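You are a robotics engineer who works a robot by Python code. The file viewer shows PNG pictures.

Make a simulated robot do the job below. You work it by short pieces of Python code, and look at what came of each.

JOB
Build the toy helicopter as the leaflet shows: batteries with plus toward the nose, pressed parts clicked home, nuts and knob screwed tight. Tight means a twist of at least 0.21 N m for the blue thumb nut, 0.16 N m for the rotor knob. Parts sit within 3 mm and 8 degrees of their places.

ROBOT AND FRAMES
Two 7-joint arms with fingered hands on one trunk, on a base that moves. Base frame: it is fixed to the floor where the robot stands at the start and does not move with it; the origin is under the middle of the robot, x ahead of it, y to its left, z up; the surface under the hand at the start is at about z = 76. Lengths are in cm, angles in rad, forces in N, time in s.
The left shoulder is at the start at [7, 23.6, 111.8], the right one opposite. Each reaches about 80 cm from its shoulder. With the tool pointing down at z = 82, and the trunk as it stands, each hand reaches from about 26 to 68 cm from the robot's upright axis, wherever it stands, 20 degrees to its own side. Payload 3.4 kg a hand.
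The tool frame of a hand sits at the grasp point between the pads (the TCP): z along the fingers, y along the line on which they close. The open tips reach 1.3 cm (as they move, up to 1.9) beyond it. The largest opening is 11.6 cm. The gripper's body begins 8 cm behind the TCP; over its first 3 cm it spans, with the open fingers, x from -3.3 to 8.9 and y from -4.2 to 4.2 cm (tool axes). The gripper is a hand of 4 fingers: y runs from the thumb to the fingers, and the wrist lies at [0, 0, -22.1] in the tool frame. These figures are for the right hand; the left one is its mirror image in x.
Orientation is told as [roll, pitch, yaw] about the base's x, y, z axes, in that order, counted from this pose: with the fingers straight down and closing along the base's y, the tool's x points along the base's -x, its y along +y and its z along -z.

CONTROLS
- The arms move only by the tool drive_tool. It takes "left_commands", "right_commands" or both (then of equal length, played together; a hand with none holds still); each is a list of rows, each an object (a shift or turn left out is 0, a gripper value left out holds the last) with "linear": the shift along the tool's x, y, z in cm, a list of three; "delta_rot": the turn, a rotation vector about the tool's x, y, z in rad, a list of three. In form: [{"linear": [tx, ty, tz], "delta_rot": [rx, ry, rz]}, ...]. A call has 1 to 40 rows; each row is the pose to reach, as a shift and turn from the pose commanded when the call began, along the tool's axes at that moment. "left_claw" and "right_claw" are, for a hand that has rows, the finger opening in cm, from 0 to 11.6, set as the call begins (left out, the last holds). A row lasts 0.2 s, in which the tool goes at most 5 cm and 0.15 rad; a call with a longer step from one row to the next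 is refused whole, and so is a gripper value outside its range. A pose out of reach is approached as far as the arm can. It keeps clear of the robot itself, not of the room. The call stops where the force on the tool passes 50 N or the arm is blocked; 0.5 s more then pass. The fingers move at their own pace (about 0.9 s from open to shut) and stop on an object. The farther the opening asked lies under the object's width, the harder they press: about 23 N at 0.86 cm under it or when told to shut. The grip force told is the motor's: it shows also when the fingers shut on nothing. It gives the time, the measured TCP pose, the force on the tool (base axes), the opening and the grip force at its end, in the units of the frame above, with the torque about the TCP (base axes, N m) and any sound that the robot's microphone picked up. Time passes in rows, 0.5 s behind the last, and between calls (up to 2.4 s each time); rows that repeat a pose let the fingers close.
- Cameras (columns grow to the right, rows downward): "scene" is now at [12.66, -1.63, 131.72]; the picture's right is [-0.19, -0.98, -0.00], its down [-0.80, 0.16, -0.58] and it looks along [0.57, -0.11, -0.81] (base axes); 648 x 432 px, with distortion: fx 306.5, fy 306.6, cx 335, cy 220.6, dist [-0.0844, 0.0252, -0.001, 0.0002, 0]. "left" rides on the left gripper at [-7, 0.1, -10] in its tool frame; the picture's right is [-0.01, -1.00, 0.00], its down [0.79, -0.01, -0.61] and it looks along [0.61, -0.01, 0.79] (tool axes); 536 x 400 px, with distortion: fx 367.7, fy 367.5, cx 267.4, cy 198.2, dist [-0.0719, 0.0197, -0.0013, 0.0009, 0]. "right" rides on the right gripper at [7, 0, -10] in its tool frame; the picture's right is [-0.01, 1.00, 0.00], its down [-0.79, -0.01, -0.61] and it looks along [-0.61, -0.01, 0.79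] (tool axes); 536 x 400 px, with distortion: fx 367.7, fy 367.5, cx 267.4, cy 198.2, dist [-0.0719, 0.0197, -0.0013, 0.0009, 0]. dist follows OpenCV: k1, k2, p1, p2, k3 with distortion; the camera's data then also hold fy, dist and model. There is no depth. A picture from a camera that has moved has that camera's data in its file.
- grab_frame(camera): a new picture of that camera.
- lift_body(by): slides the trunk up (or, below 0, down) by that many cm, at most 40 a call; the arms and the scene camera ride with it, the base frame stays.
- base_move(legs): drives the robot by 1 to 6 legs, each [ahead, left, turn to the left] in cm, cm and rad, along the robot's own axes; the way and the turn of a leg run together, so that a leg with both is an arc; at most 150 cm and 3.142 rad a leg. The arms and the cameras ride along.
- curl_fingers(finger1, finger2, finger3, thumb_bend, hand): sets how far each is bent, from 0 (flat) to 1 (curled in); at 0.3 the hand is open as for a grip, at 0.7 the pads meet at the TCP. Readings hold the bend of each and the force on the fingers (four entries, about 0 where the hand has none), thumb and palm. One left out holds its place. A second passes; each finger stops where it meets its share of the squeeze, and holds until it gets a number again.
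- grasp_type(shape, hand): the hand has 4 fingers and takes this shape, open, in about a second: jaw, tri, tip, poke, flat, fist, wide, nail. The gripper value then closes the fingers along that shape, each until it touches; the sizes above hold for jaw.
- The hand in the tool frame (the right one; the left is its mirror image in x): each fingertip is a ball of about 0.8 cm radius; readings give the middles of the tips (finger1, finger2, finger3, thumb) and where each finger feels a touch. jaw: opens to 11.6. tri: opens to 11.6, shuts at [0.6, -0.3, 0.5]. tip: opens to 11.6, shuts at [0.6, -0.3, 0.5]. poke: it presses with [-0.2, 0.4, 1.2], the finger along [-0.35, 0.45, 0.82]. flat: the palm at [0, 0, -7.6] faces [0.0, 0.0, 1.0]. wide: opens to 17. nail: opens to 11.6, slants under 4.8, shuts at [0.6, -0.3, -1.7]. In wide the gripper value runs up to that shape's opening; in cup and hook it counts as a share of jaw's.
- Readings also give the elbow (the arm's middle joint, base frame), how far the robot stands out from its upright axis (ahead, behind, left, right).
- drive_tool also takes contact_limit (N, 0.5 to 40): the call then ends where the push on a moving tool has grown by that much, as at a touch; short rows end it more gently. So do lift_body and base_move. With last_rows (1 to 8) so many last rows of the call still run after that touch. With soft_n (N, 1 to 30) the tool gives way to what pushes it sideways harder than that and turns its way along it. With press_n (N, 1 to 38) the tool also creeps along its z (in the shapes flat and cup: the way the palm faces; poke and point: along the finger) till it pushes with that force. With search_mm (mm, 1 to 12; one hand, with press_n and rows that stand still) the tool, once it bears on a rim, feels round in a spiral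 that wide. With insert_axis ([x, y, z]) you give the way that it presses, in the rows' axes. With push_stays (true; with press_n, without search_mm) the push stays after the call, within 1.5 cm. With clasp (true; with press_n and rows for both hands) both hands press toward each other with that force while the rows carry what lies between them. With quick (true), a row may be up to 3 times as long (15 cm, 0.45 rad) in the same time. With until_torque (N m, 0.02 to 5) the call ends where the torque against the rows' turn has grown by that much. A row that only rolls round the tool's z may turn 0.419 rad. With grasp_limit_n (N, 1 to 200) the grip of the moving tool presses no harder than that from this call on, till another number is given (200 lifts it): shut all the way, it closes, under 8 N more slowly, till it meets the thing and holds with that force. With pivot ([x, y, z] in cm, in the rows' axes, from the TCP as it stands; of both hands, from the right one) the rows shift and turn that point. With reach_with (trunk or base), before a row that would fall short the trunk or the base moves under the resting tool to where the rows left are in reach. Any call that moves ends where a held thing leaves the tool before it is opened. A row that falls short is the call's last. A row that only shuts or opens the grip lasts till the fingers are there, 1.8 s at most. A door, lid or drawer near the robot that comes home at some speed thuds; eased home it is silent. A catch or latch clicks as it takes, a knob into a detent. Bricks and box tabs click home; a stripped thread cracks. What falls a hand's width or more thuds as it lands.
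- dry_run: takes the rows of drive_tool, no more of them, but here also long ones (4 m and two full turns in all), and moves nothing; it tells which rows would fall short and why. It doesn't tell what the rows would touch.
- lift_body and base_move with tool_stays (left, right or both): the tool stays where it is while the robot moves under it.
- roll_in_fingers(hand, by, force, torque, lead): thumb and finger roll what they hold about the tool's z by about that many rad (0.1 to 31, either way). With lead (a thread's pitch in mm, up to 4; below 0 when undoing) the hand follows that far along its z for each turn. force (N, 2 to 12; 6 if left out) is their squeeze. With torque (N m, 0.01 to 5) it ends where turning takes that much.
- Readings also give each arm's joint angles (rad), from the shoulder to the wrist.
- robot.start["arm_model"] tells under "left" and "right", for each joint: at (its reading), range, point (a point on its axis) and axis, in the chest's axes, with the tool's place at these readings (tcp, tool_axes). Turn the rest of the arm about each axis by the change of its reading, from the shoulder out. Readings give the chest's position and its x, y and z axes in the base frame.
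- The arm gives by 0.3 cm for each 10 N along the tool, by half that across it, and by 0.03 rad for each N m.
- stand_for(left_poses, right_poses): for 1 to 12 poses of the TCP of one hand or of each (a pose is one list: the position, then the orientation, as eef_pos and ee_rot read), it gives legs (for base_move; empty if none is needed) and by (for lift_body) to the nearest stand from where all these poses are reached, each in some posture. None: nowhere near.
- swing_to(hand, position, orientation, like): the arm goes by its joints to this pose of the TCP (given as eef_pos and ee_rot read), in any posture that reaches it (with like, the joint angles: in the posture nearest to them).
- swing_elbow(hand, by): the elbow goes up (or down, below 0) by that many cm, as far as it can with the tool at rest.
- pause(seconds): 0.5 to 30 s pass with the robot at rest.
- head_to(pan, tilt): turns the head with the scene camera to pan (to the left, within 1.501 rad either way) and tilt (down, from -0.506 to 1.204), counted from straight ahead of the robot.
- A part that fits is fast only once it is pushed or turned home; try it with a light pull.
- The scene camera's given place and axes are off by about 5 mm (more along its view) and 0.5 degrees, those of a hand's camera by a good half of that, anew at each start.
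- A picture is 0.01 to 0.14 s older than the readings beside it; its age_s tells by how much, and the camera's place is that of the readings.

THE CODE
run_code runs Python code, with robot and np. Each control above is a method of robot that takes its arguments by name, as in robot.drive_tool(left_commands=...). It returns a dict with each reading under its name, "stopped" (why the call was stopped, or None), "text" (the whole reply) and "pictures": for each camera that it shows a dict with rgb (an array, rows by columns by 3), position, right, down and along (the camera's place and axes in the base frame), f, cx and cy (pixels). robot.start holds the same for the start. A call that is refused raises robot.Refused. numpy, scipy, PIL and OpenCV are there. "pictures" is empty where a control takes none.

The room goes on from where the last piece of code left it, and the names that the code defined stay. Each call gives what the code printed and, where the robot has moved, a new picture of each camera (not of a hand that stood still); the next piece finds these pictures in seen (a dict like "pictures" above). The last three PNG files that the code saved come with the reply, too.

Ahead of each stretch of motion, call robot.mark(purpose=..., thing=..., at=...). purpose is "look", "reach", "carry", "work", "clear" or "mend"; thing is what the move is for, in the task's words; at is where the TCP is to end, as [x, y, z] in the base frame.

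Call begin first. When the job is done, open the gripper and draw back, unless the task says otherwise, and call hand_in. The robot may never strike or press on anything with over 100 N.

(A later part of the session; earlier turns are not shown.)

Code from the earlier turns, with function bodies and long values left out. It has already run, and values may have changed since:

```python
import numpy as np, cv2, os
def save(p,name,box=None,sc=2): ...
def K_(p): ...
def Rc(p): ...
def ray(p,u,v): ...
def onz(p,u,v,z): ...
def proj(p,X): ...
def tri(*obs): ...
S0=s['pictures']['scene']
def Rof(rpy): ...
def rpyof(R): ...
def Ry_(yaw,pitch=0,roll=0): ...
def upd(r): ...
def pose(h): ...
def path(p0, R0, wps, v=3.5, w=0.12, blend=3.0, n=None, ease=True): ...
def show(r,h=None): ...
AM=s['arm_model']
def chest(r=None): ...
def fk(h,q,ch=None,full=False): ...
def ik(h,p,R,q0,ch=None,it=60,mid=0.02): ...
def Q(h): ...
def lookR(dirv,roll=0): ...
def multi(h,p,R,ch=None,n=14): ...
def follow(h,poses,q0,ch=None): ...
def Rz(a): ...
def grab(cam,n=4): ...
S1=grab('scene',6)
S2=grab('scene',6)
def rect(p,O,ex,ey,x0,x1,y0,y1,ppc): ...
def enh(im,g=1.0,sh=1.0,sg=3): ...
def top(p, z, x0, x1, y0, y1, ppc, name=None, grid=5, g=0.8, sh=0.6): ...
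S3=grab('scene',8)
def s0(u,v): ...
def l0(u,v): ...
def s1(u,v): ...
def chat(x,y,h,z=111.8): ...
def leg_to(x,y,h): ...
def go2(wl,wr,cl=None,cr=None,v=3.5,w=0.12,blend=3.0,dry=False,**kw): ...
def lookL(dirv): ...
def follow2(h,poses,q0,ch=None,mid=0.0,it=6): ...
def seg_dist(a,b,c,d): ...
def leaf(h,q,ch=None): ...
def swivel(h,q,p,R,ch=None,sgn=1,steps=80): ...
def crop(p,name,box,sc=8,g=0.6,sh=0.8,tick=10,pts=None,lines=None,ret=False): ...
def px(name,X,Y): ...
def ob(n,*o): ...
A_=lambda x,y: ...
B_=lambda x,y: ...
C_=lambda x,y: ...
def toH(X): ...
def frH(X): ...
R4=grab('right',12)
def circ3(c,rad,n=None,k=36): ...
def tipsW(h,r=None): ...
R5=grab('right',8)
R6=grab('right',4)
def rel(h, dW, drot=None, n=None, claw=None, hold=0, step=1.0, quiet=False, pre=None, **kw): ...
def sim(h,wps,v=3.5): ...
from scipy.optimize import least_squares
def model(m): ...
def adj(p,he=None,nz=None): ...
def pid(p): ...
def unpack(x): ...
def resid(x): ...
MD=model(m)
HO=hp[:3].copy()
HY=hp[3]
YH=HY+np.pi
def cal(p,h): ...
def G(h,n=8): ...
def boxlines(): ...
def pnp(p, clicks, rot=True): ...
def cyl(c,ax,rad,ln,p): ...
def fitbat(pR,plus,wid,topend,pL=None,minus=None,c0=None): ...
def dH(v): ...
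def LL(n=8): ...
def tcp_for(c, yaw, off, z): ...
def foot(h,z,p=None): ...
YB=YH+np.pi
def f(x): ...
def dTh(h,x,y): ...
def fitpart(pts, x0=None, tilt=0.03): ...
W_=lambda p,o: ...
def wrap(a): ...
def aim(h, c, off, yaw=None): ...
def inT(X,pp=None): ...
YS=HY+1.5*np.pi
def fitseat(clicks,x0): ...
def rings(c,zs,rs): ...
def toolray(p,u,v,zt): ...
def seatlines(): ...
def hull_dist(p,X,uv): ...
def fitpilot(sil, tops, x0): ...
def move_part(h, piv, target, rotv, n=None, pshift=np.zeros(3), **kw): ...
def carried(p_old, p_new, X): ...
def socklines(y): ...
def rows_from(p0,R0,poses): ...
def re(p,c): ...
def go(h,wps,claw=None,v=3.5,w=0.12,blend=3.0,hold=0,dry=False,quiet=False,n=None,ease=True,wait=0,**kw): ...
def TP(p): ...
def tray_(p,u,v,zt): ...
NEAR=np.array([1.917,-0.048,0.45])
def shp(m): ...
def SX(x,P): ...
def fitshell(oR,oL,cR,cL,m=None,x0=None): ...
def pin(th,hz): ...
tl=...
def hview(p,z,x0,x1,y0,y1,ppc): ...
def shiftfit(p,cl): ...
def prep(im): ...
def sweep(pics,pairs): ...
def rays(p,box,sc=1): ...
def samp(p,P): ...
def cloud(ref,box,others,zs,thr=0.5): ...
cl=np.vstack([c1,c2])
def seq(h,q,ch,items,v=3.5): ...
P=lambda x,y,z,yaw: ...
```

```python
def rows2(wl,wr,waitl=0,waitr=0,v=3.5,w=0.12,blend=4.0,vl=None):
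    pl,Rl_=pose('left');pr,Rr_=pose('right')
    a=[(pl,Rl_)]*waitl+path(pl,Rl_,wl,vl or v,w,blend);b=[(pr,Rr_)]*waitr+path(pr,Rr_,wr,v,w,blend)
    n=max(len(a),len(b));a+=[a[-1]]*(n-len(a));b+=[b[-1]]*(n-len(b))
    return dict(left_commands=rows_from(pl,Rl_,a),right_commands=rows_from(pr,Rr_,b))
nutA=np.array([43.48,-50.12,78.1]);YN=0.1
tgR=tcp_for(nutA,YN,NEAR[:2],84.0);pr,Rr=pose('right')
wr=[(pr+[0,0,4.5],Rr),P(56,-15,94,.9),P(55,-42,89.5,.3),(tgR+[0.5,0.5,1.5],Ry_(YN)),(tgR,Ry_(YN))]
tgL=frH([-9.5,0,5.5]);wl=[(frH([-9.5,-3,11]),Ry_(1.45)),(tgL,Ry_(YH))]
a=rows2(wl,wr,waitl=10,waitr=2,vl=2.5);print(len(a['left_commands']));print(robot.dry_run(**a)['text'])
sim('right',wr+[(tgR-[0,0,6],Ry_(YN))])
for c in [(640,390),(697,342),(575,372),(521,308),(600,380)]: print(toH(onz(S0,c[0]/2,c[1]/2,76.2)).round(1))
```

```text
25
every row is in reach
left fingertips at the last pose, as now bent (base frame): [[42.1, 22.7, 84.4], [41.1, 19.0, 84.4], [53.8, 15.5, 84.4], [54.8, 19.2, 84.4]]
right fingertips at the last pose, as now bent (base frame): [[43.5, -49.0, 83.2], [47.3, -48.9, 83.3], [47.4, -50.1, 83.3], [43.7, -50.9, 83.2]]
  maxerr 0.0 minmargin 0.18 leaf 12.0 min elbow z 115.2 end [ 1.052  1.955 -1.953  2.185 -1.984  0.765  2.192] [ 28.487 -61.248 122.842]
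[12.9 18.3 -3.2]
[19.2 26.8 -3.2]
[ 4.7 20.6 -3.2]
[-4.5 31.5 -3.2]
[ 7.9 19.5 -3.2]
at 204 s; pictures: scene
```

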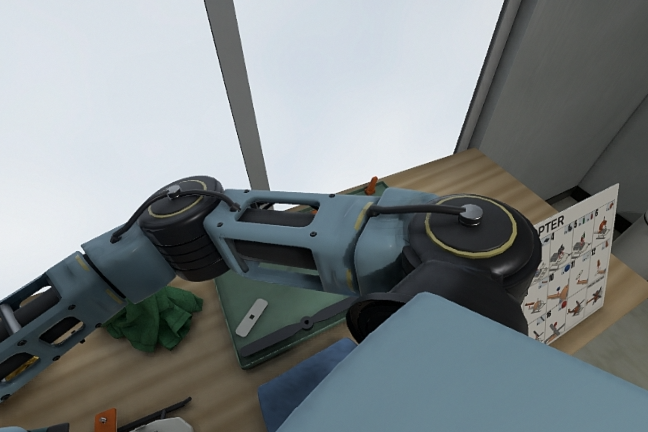

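```python
robot.mark(purpose='reach',thing='blue thumb nut',at=list(map(float,tgR-[0,0,6])))
r=upd(robot.drive_tool(**a,left_claw=4.0,right_claw=4.2));show(r)
print(Q('right'),r['right_elbow'],leaf('right',Q('right')),Q('left'),r['left_elbow'])
R48=G('right');L26=G('left')
crop(R48,'a.png',(130,0,410,260),4)
crop(L26,'b.png',(60,0,480,400),2.6,lines=boxlines()+tl)
```

```text
left pos [48.03, 19.05, 84.89] rot [0.006, -0.001, 1.3] F [-0.3, 0.2, -0.2] T [0.0, 0.02, 0.01] w 4.04 gf 0.0
right pos [45.41, -49.92, 83.79] rot [0.008, 0.002, 0.106] F [-0.8, -0.1, -0.7] T [0.02, -0.02, -0.01] w 4.25 gf 0.0
  t 211.5 stopped: None ["left joints allow a turn about the tool's z of: [3.316, -2.618]", "right joints allow a turn about the tool's z of: [0.873, -5.061]"]
[ 1.07   2.143 -1.785  2.332 -1.829  0.927  2.063] [24.31, -60.97, 124.81] 13.5 [ 1.419  0.82  -1.761  1.775 -1.738  1.304  0.363] [22.46, 34.01, 115.59]
at 212 s; pictures: scene, right, left, a.png, b.png
```

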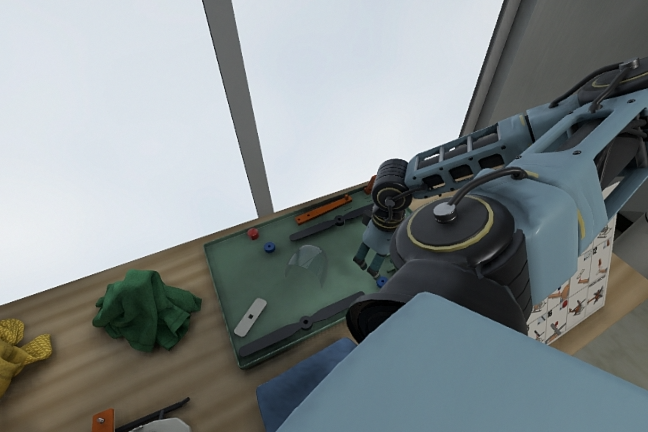

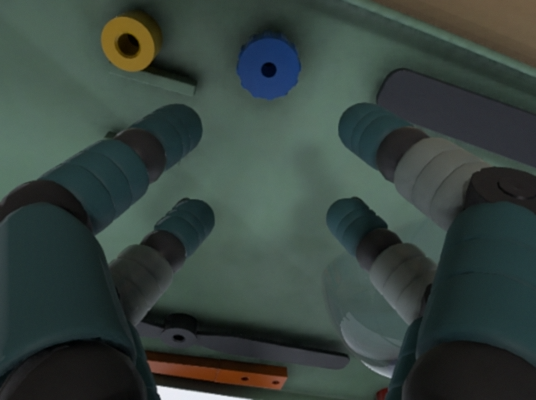

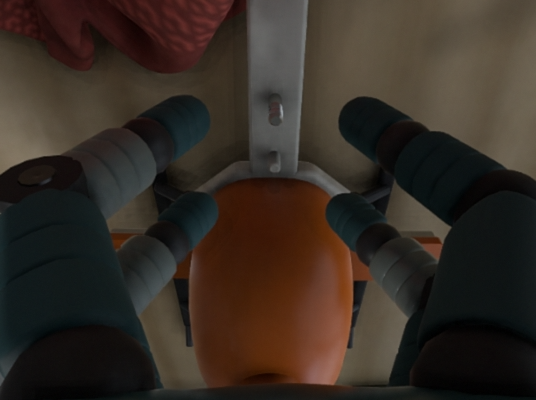

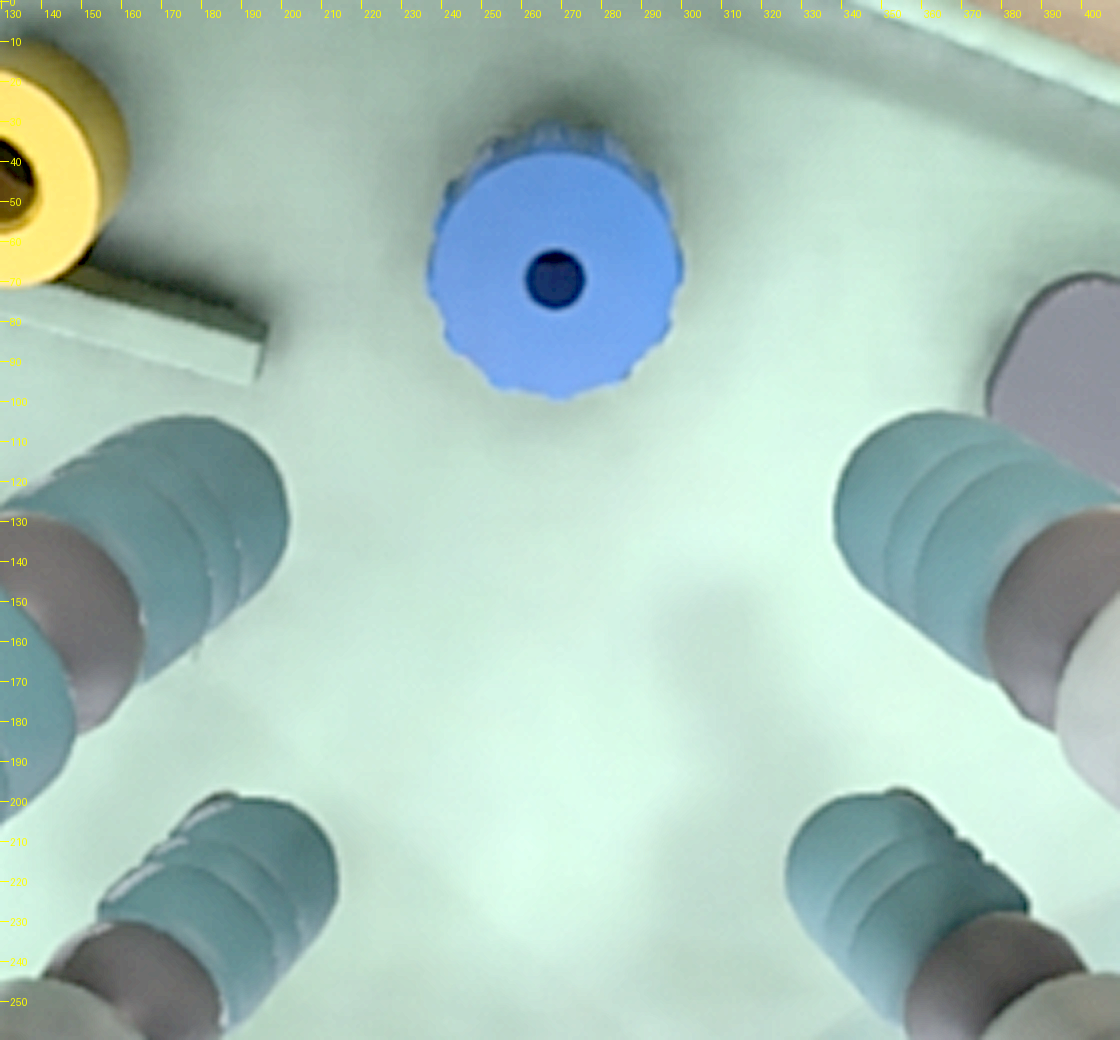

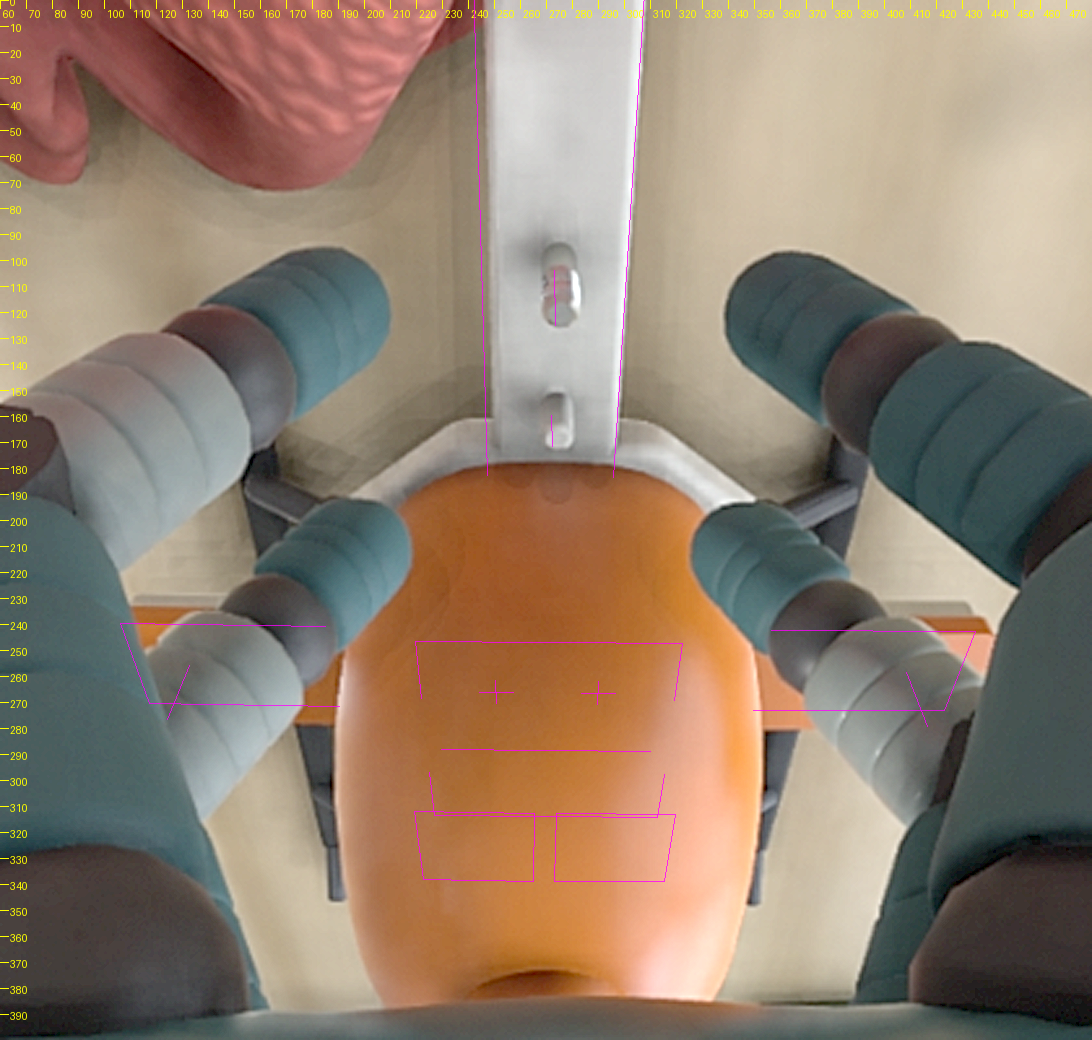

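```python
print(tri(A_(555,279),(R5,409.8,116.8),(R4,397.5,108.5)))
for z_ in (77.9,78.1): c=onz(*A_(555,279),z_);print(c,np.linalg.norm(onz(*A_(434,279),z_)-onz(*A_(678,279),z_)),np.linalg.norm(onz(*A_(526,279),z_)-onz(*A_(585,279),z_)))
L26c=pnp(L26,[('studT_top',B_(562,313)),('studT_base',B_(560,258)),('pin_top',B_(558,440)),('pin_base',B_(558,404))])
for c in [(485,20),(643,20),(492,415),(615,415)]: print(toH(onz(L26c,*B_(*c)[1:],HO[2])))
for c in [(460,420),(650,423)]: print('plate rear',toH(onz(L26c,*B_(*c)[1:],HO[2]-0.4)))
# left camera-in-tool
offs=[];rots=[]
for P_ in (L26,): tp,tR=P_['tool'];offs.append(tR.T@(P_['position']-tp));rots.append(tR.T@Rc(P_))
print(offs,rots);CTL=offs[0];CRL=rots[0]
print('tips mid',toolray(L26,*B_(557,318)[1:],0.45),toolray(L26,*B_(552,550)[1:],0.45))
print('strip in left tool',[ (L26['tool'][1].T@(carried(L26c,L26,frH([x,0,0]))-L26['tool'][0])).round(2) for x in (-7.6,-11.4)])
```

```text
(array([ 43.537, -50.044,  78.168]), [0.07, 0.06, 0.11])
[ 43.55  -50.038  77.9  ] 2.648986580790018 0.6402982955822021
[ 43.487 -50.046  78.1  ] 2.6159088994665036 0.6323029425189324
pnp [-0.156 -0.249 -0.119 -0.001  0.    -0.002] rms px 0.94
[-13.411  -1.165   0.   ]
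[-13.427   1.14    0.   ]
[-6.667 -1.217  0.   ]
[-6.687  1.075  0.   ]
plate rear [-6.306 -1.859 -0.4  ]
plate rear [-6.27   1.794 -0.4  ]
[array([-6.97 ,  0.322, -9.888])] [array([[-0.009,  0.794,  0.608],
       [-1.   , -0.007, -0.006],
       [-0.001, -0.608,  0.794]])]
tips mid [-1.997  0.071  0.45 ] [1.54  0.071 0.45 ]
strip in left tool [array([ 1.43, -0.09,  5.39]), array([-2.37, -0.08,  5.39])]
at 212 s; pictures: none, as the robot has not moved
```

```python
def shiftT(p,X,off):
    # tool-frame shift that brings the tool point off onto X, measured in the picture's own frame
    tp,tR=TP(p);return tR.T@(np.array(X)-tp)-np.array(off)
def ramp(d,n=4,first=0.25):
    d=np.array(d,float);return [dict(linear=list(map(float,[d[0],d[1],d[2]*(first+(1-first)*k/(n-1))]))) for k in range(n)]
nA=onz(*A_(555,279),78.1);dR=shiftT(R48,nA-[0,0,0.5],NEAR);print(dR)
dL=np.array([-0.15,-0.13,5.16])
r=upd(robot.drive_tool(left_commands=ramp(dL),right_commands=ramp(dR),contact_limit=6));show(r)
R49=G('right');L27=G('left')
crop(R49,'a.png',(170,50,370,200),5);crop(L27,'b.png',(150,40,390,280),4)
print(tray_(R49,*A_(500,400)[1:],0))
```

```text
[ 0.119 -0.037  5.787]
left pos [48.05, 19.2, 79.85] rot [0.006, -0.001, 1.3] F [-0.4, 0.1, -0.4] T [-0.02, -0.01, -0.03] w 4.04 gf 0.0
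right pos [45.41, -49.82, 77.87] rot [0.008, 0.002, 0.106] F [-1.5, 0.0, -0.1] T [-0.01, -0.01, 0.01] w 4.25 gf 0.1
  t 214.6 stopped: None ["left joints allow a turn about the tool's z of: [3.316, -2.618]", "right joints allow a turn about the tool's z of: [0.873, -5.411]"]
[ 2.053 -0.063  0.   ]
at 215 s; pictures: scene, right, left, a.png, b.png
```

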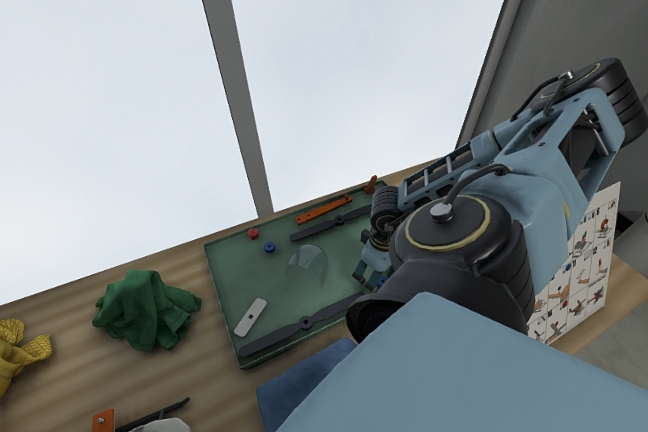

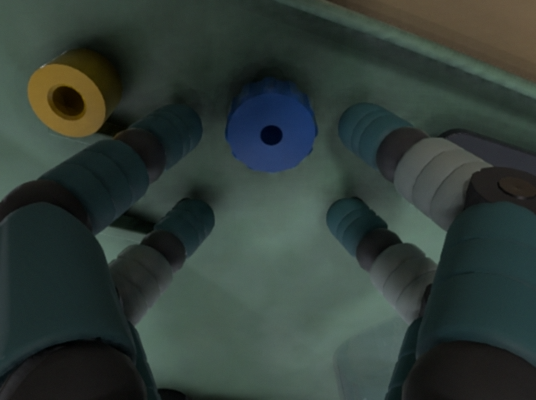

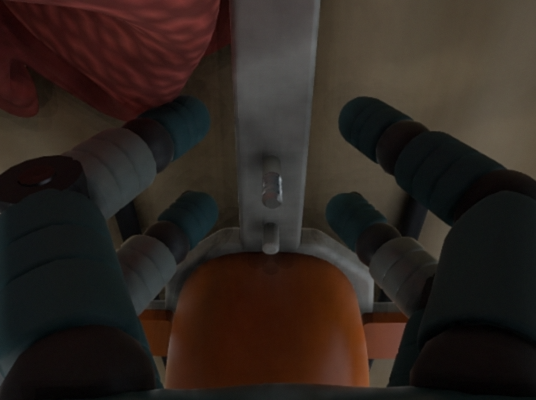

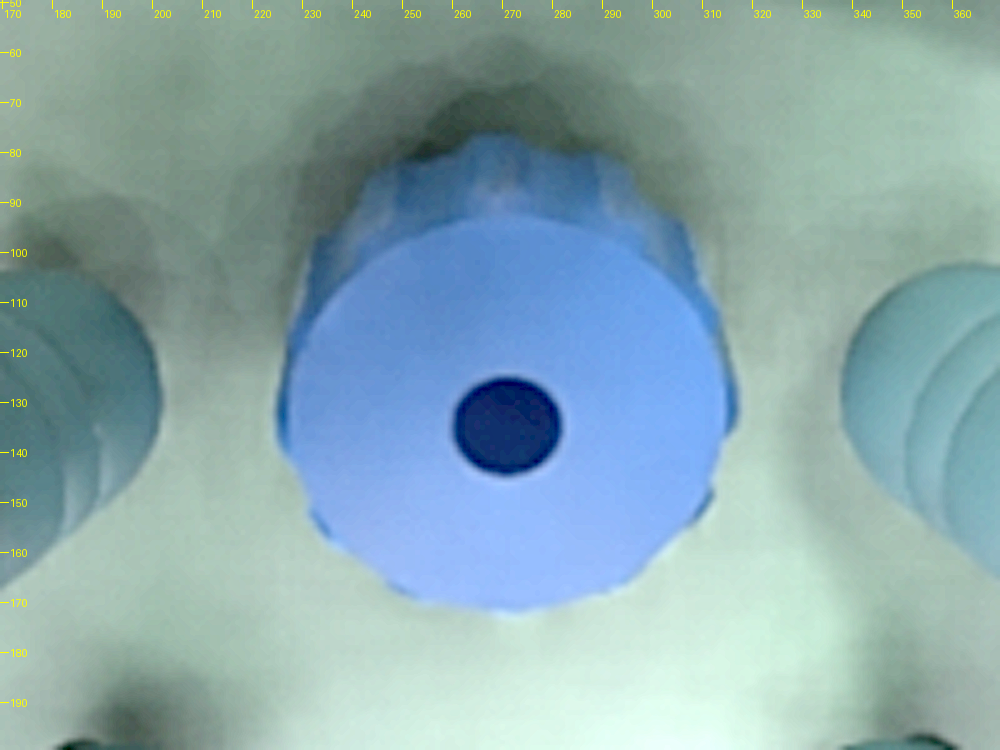

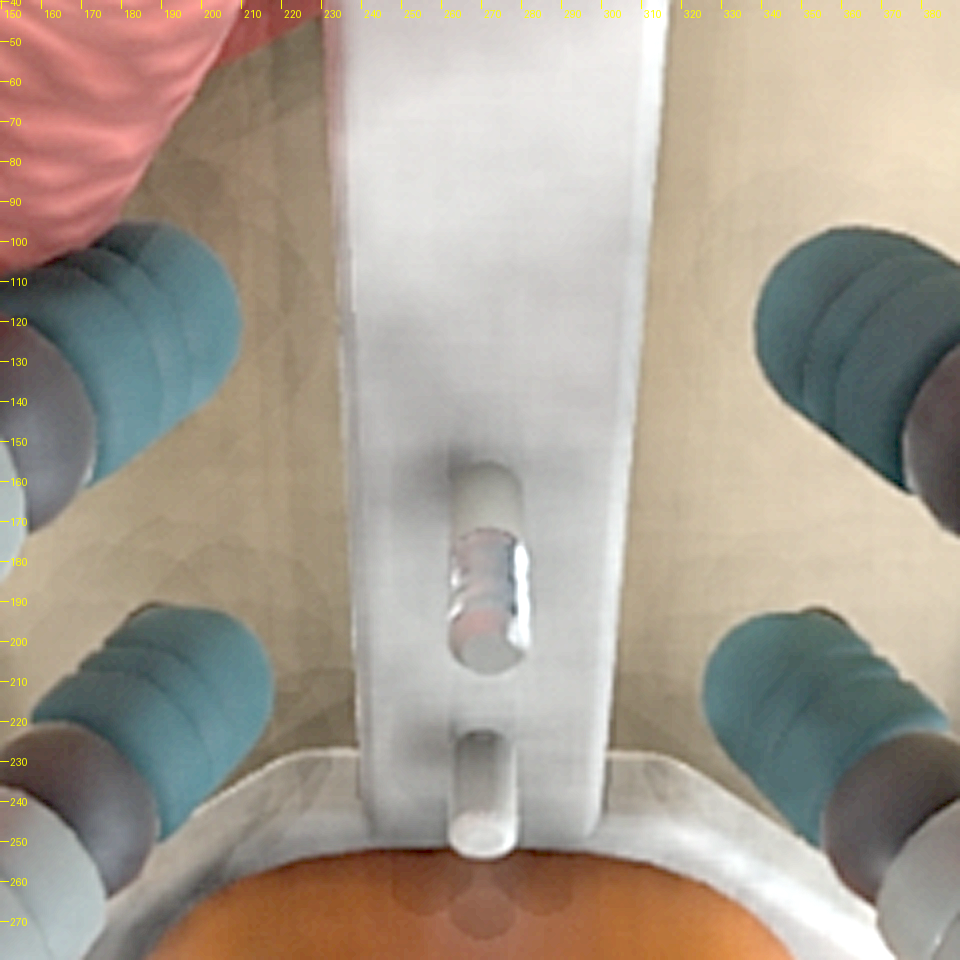

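```python
def nutT(p,c,l,rr,D=2.62):
    # top centre of a disc of diameter D in the tool frame, from its left and right edge clicks
    from scipy.optimize import brentq
    zt=brentq(lambda zt:np.linalg.norm(tray_(p,l[1],c[2],zt)-tray_(p,rr[1],c[2],zt))-D,-4,12);return tray_(p,c[1],c[2],zt)
print(nutT(R49,A_(507,425),A_(289,425),A_(726,425)))
r=upd(robot.drive_tool(left_commands=[dict(linear=[0,0,0])]*4,right_commands=[dict(linear=[0,0,0])]*4,left_claw=0,right_claw=0,grasp_limit_n=10));show(r)
for h in ('left','right'):print(r.get(h+'_touch'),r[h+'_fingertips'],r[h+'_finger forces'],r.get(h+'_mean force'))
R50=G('right');L28=G('left')
crop(R50,'a.png',(170,50,370,200),5);crop(L28,'b.png',(150,40,390,280),4)
```

```text
[ 1.962 -0.022 -0.149]
left pos [48.08, 19.2, 79.84] rot [0.006, -0.001, 1.298] F [0.6, -0.1, -0.8] T [0.03, -0.03, -0.02] w 1.96 gf 10.0
right pos [45.43, -49.82, 77.87] rot [0.008, 0.002, 0.106] F [0.0, 0.0, -0.3] T [0.04, -0.02, -0.01] w 1.5 gf 10.0
  t 217.2 stopped: None ["left joints allow a turn about the tool's z of: [3.316, -2.618]", "right joints allow a turn about the tool's z of: [0.873, -5.411]"]
[[-1.91, 1.27, 0.44], [1.92, 1.28, 0.38], [1.85, -1.15, 0.38], [-1.89, -1.13, 0.47]] [[-1.93, 1.81, 0.36], [1.86, 1.83, 0.37], [1.87, -1.71, 0.33], [-1.9, -1.71, 0.49]] [8.4, 8.7, 8.0, 0.0, 9.8, 0.1] [0.54, -0.11, 0.02]
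[[1.9, 1.6, 0.36], None, None, [1.8, -0.97, 0.46]] [[1.86, 2.09, 0.39], [-1.92, 0.53, 0.44], [-1.88, -0.59, 0.4], [1.92, -1.61, 0.41]] [8.8, 0.1, 0.0, 0.0, 8.9, 0.0] [0.09, -0.16, -0.01]
at 217 s; pictures: scene, right, left, a.png, b.png
```

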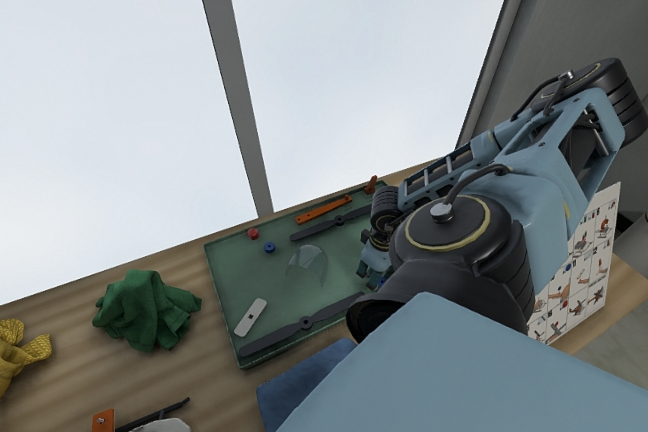

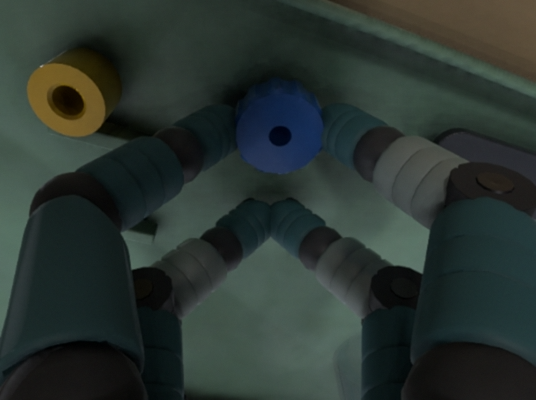

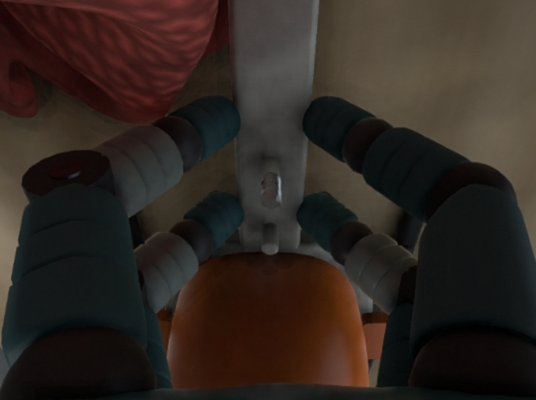

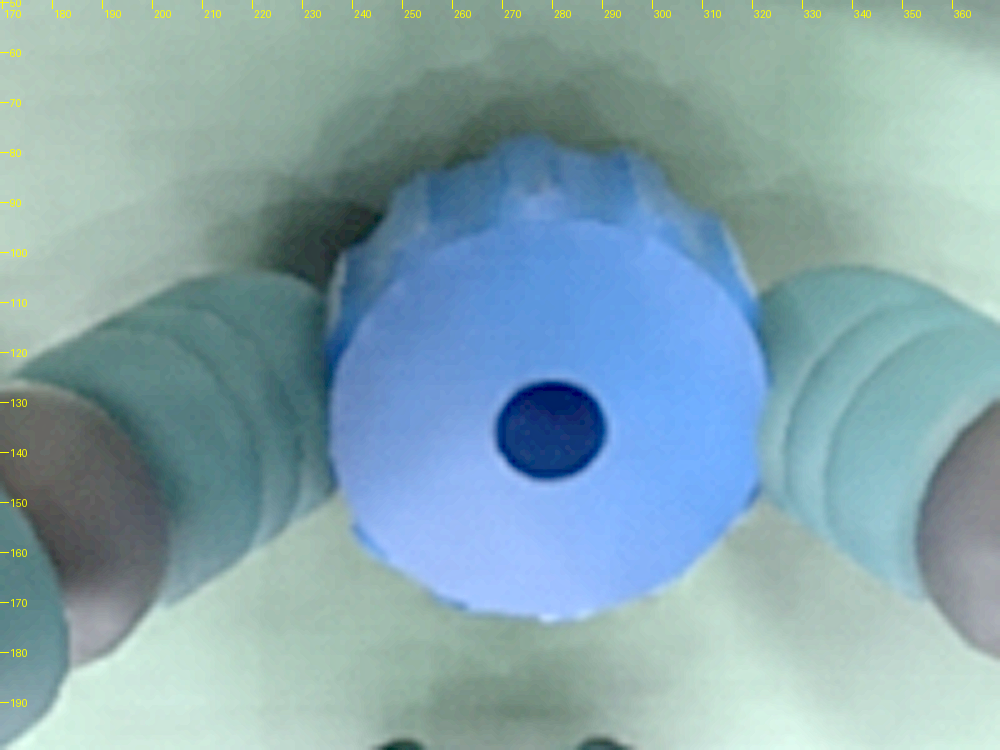

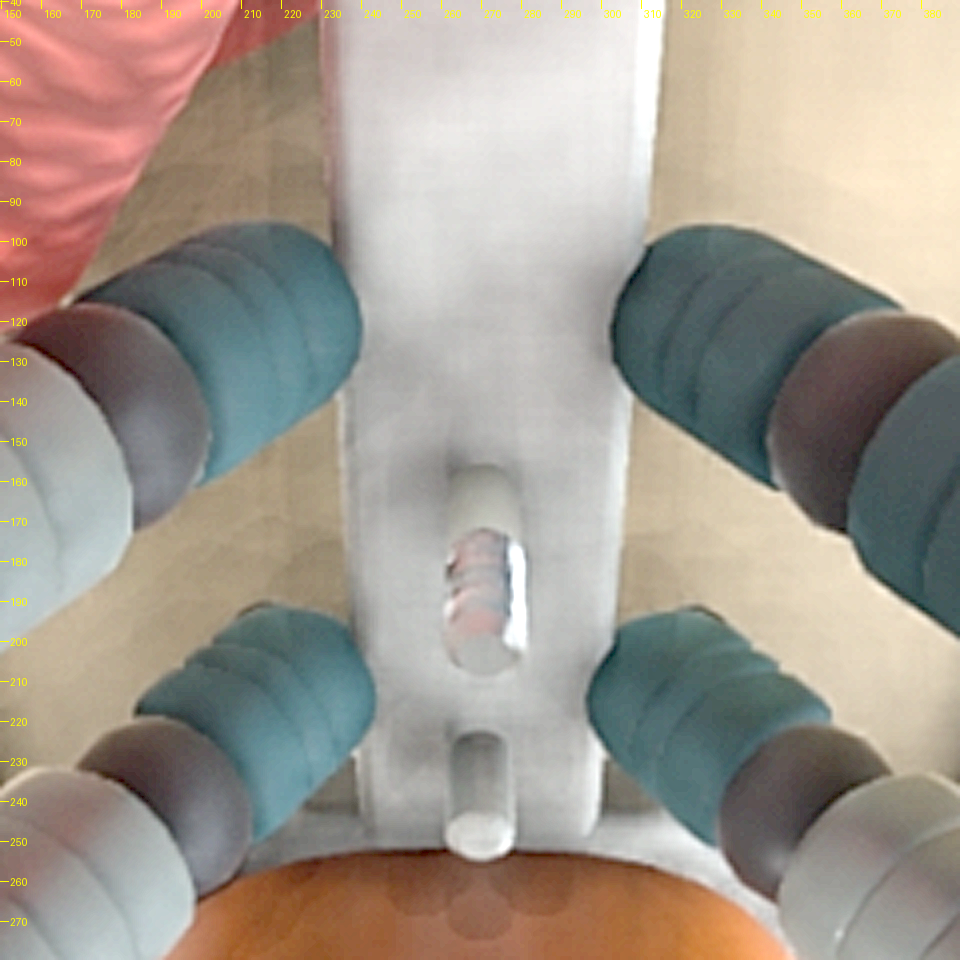

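```python
pl0,Rl0=pose('left')
robot.mark(purpose='work',thing='helicopter chassis (swing its tail clear of the cloth)',at=list(map(float,frH([3.8,0.5,0])+Rz(-0.35)@(pl0-HO))))
r=move_part('left',HO,frH([3.8,0.5,0]),[0,0,-0.35],n=8,contact_limit=12)
print(r.get('left_touch'),r['left_finger forces'],r.get('right_touch'))
L29=G('left');crop(L29,'b.png',(60,0,480,400),2.6)
```

```text
left pos [50.54, 13.89, 79.73] rot [0.011, 0.001, 0.958] F [1.3, 1.9, 0.9] T [-0.01, 0.0, 0.1] w 1.99 gf 9.9
  t 220.0 stopped: None ["left joints allow a turn about the tool's z of: [2.967, -2.967]"]
[[-1.89, 1.38, 0.54], [1.76, 1.2, 0.42], [1.91, -1.24, 0.4], [-1.8, -0.95, 0.38]] [10.2, 8.1, 9.8, 0.0, 8.4, 0.0] [[1.92, 1.68, 0.38], None, None, [1.76, -1.01, 0.43]]
at 220 s; pictures: scene, left, b.png
```

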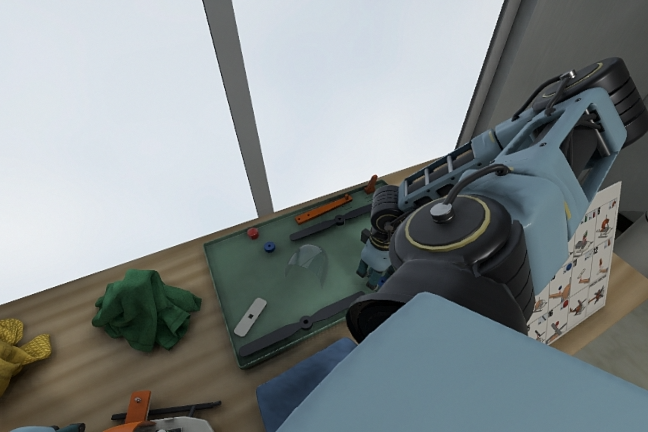

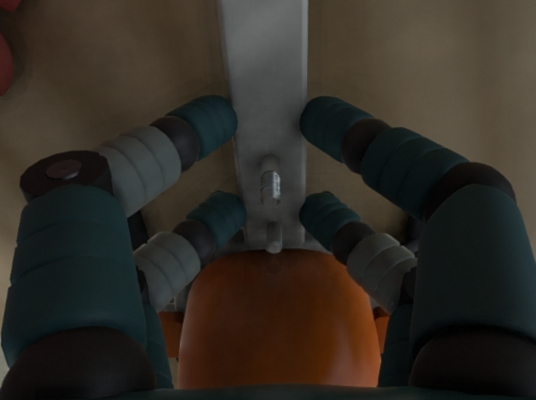

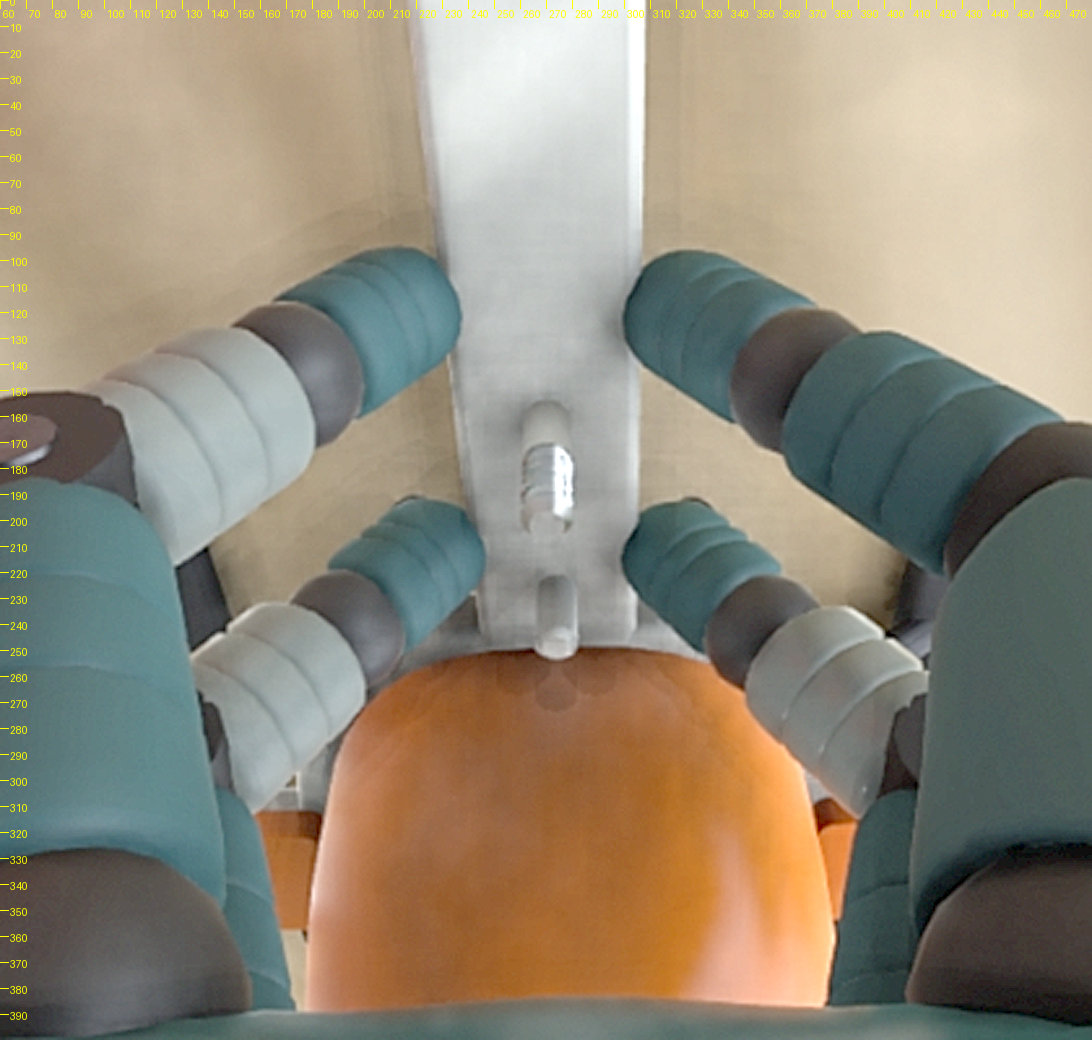

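```python
HO0=HO.copy();HY0=HY
def fitH(obs,prior=None,w=None):
    # obs: list of (H point or name, click); or (('y',val,z),click) for a point on a line y=val at height z
    def f(x):
        res=[]
        for k,(p,u,v) in obs:
            if isinstance(k,tuple):
                X=Rz(-x[2])@(onz(p,u,v,HO0[2]+x[3]+k[2])-np.r_[x[:2],0]);res.append([(X['xy'.index(k[0])]-k[1])*25])
            else: res.append(proj(p,np.r_[x[:2],HO0[2]+x[3]]+Rz(x[2])@np.array(MD[k] if isinstance(k,str) else k))-[u,v])
        return np.r_[np.concatenate(res),x[3]/0.1]
    s_=least_squares(f,np.r_[HO[:2],HY,0] if prior is None else prior);print('H',s_.x,s_.fun.round(1));return s_.x
x28=fitH([('studT_top',(L28,)+(271.5,202.5)),('pin_top',(L28,269.7,248.5)),(('y',-1.18,0),(L28,230.5,42)),(('y',1.18,0),(L28,315,42)),(('y',-1.18,0),(L28,239,240)),(('y',1.18,0),(L28,300,240))])
x29=fitH([('studT_top',B_(548,521)),('pin_top',B_(557,647)),(('y',-1.18,0),B_(413,10)),(('y',1.18,0),B_(645,10)),(('y',-1.18,0),B_(478,620)),(('y',1.18,0),B_(636,620))],prior=[45,6,-2.1,0])
print(x29-x28)
```

```text
H [45.631 10.276 -1.841 -0.057] [-0.5  0.   0.1 -0.1  0.9 -1.3 -0.1 -0.1 -0.6]
H [45.773  6.038 -2.128 -0.006] [-0.1  1.1 -0.3 -1.5  1.1 -1.2  0.  -0.4 -0.1]
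[ 0.142 -4.238 -0.287  0.051]
at 220 s; pictures: none, as the robot has not moved
```

```python
def setH(x,y,yaw,z=None):
    global HO,HY,YH,YB,YS
    HO=np.array([x,y,HO0[2] if z is None else z]);HY=yaw;YH=HY+np.pi;YB=YH+np.pi;YS=HY+1.5*np.pi
dx=x29-x28;setH(HO0[0]+dx[0],HO0[1]+dx[1],HY0+dx[2]);print(HO,HY,YH,YS,frH([0,0,0]))
NT=np.array([1.95,0.24,1.5])
pl,Rl_=pose('left');print(toH(pl))
tgL=frH([-13.55,toH(pl)[1]*0,0]);tgL[2]=pl[2]+0.03
# keep the left hand's own offset to the strip
offL=toH(pl0*0+pl);print(offL)
YA=YS+0.3
tgR=tcp_for(frH([0,-8.404,0]),YA,NT[:2],HO[2]+1.63+1.5+3.0);pr,Rr=pose('right')
wr=[(pr+[0,0,6],Rr),P(54,-38,89,0.8),P(50,-15,90,1.7),P(37,-3,90,2.4),(tgR+[0,0,2],Ry_(YA)),(tgR,Ry_(YA))]
wl=[(tgL,Ry_(YH))]
a=rows2(wl,wr,waitl=2,vl=1.0,w=0.135,blend=5);print(len(a['left_commands']),tgR);print(robot.dry_run(**a)['text'])
sim('right',wr+[(tgR-[0,0,4.5],Ry_(YA))])
```

```text
[45.653  5.836 79.383] -2.12652478208017 1.0150678715096233 2.58586419830452 [45.653  5.836 79.383]
[-9.42  -0.098  0.347]
[-9.42  -0.098  0.347]
25 [36.688 10.995 85.513]
every row is in reach
left fingertips at the last pose, as now bent (base frame): [[52.2, 20.0, 79.3], [50.4, 16.7, 79.4], [53.4, 14.9, 79.4], [55.2, 18.2, 79.4]]
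right fingertips at the last pose, as now bent (base frame): [[38.2, 8.5, 84.9], [34.9, 11.0, 84.9], [35.2, 12.1, 84.9], [39.1, 12.1, 84.9]]
  maxerr 0.0 minmargin 0.16 leaf 12.4 min elbow z 108.9 end [ 1.177 -0.228 -1.731  1.315 -1.929  1.415  0.642] [ 45.428 -17.648 108.864]
at 220 s; pictures: scene
```

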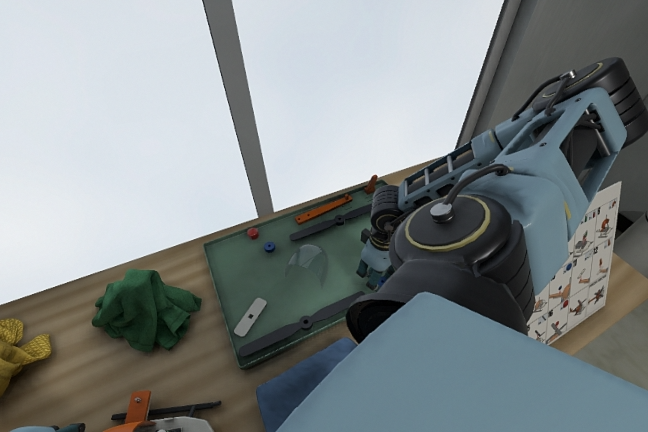

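```python
robot.mark(purpose='carry',thing='blue thumb nut',at=list(map(float,tgR-[0,0,3])))
r=upd(robot.drive_tool(**a,left_claw=3.5));show(r);print(r.get('right_touch'),Q('right'),r['right_elbow'])
R51=G('right');L30=G('left')
wing=[np.array([frH([x,y,0.42]) for x,y in [(1.6,-4.7),(1.6,-10.02),(-1.6,-10.02),(-1.6,-4.7)]])]
crop(R51,'a.png',(150,0,400,220),4.5,lines=wing+[circ3(frH([0,-8.404,1.63]),0.3)]);crop(L30,'b.png',(60,0,480,400),2.6,lines=boxlines())
```

```text
left pos [52.75, 17.38, 79.77] rot [-0.007, 0.001, 1.006] F [0.3, -0.9, -0.8] T [-0.01, -0.01, 0.01] w 3.56 gf 0.0
right pos [36.8, 11.12, 85.27] rot [0.004, -0.002, 2.878] F [0.2, 0.3, -0.5] T [-0.03, -0.02, 0.04] w 1.5 gf 9.8
  t 226.3 stopped: None ["left joints allow a turn about the tool's z of: [2.967, -2.967]", "right joints allow a turn about the tool's z of: [2.443, -3.665]"]
[[1.89, 1.58, 0.38], None, None, [1.76, -1.02, 0.37]] [ 1.26  -0.215 -1.679  1.393 -1.862  1.482  0.686] [46.47, -17.68, 111.01]
at 226 s; pictures: scene, right, left, a.png, b.png
```

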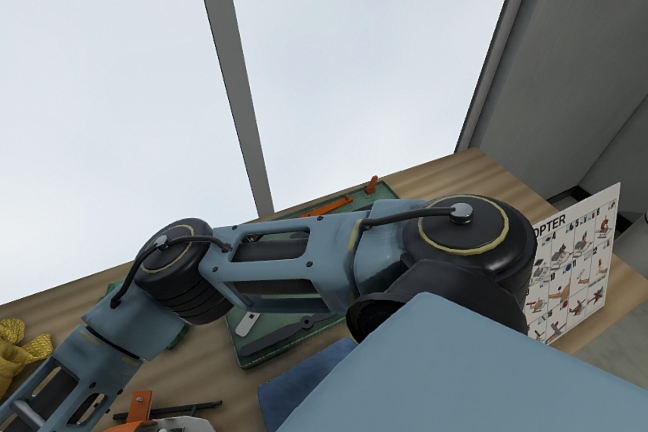

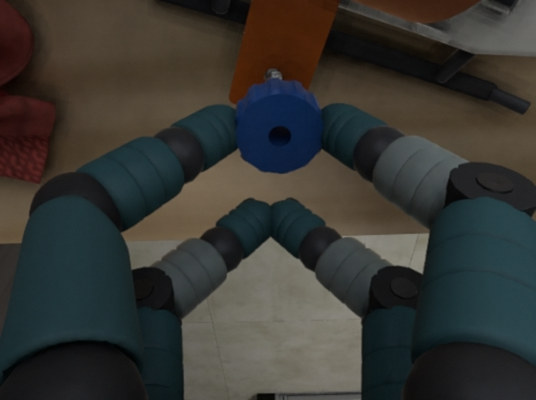

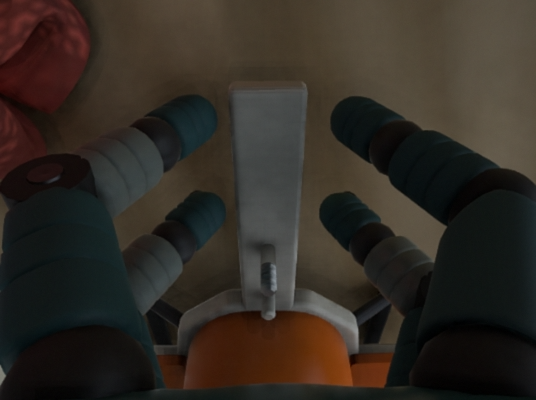

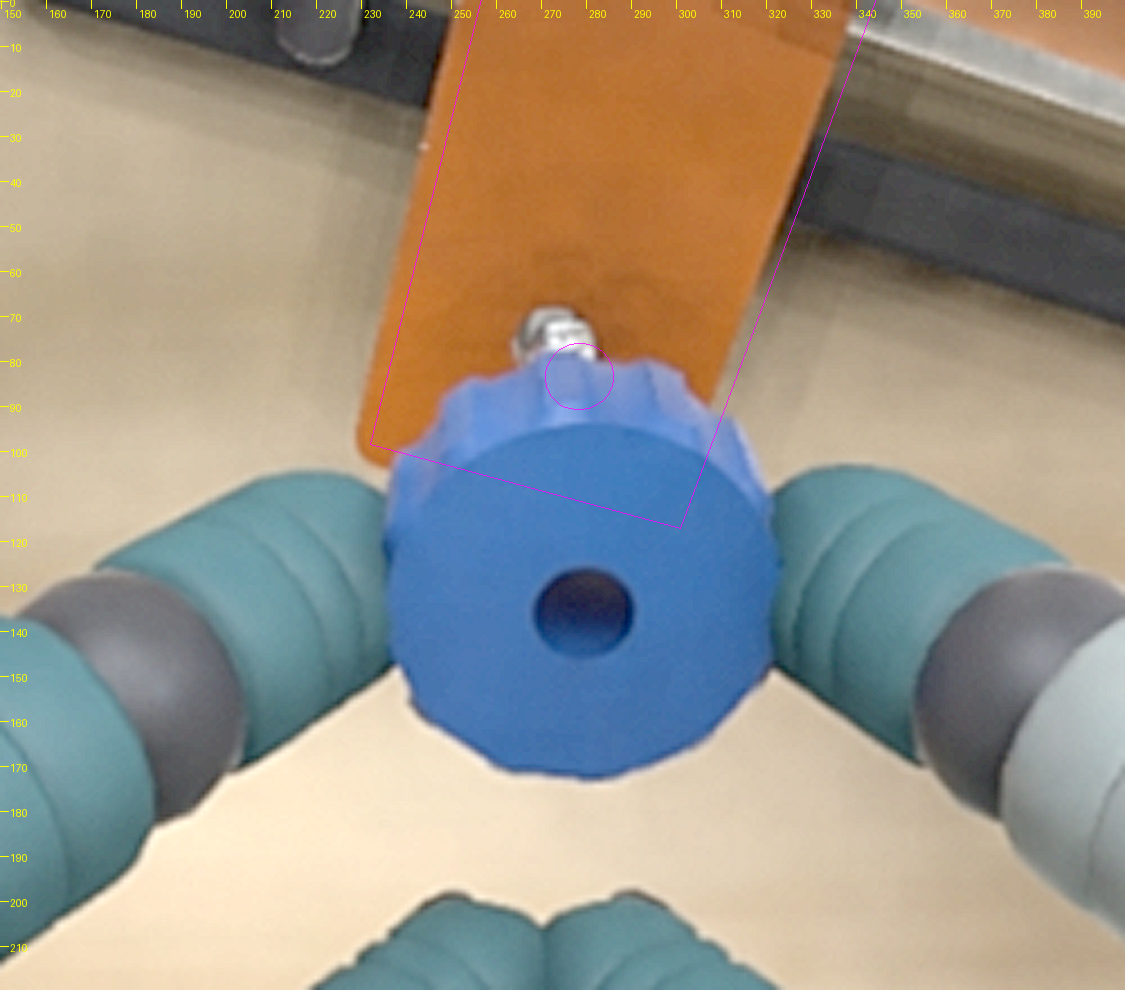

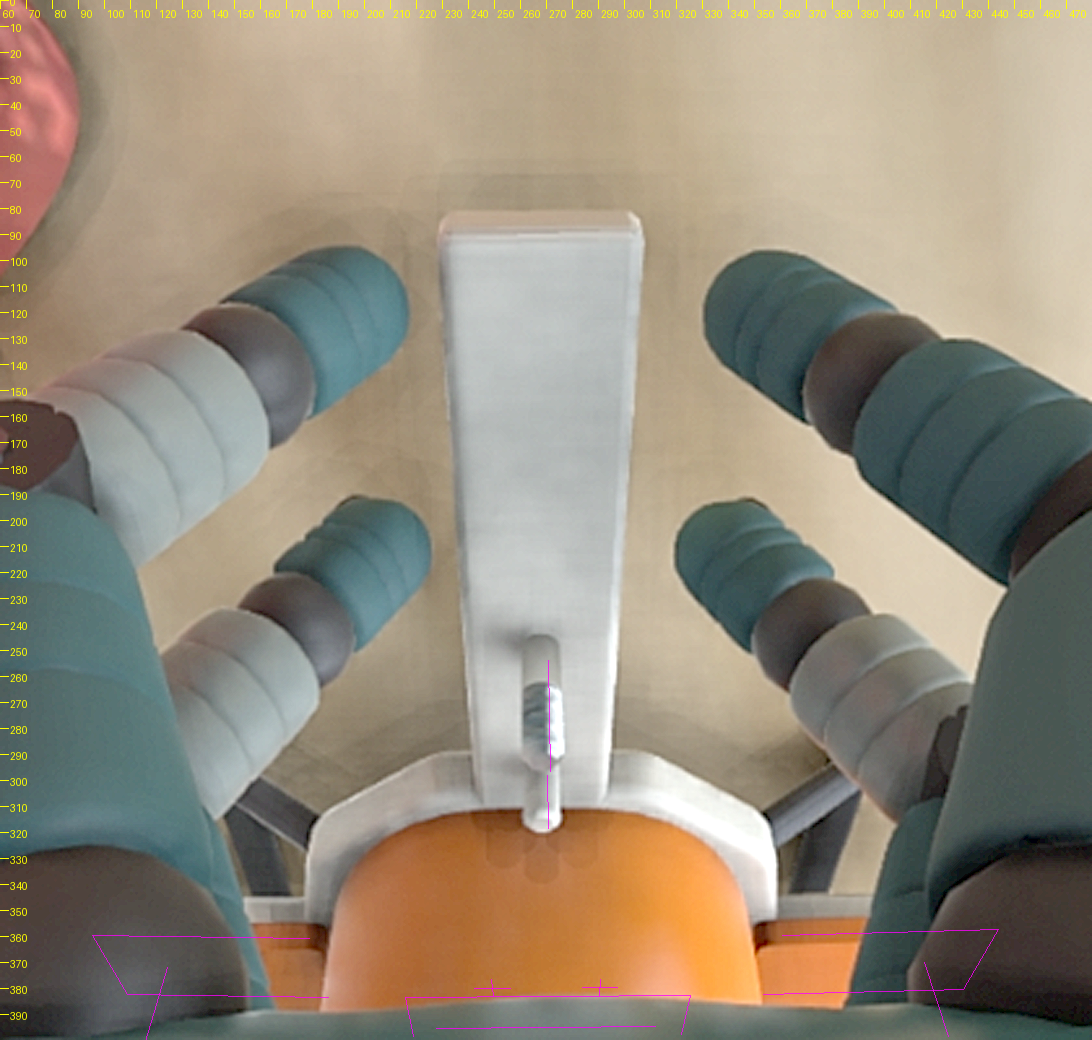

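```python
robot.mark(purpose='work',thing='helicopter chassis (hold it by the tail strip)',at=list(map(float,pose('left')[0])))
r=upd(robot.drive_tool(left_commands=[dict(linear=[0,0.12,0])]*4,left_claw=0,grasp_limit_n=14));show(r,'left');print(r.get('left_touch'),r['left_finger forces'],r.get('left_mean force'),r['right_finger forces'])
R52=G('right')
crop(R52,'a.png',(215,30,345,180),8,sh=0.5)
```

```text
left pos [52.79, 17.49, 79.78] rot [-0.007, 0.001, 1.006] F [-1.7, 0.3, 1.2] T [-0.03, 0.04, 0.01] w 2.12 gf 13.9
  t 227.6 stopped: None ["left joints allow a turn about the tool's z of: [2.967, -2.967]"]
[[-1.9, 1.13, 0.41], [1.97, 1.17, 0.38], [1.99, -1.12, 0.35], [-1.89, -1.21, 0.37]] [12.9, 11.6, 12.1, 0.1, 11.5, 0.0] [-0.55, 0.04, 0.19] [8.6, 0.1, 0.0, 0.0, 8.6, 0.1]
at 228 s; pictures: scene, left, a.png
```

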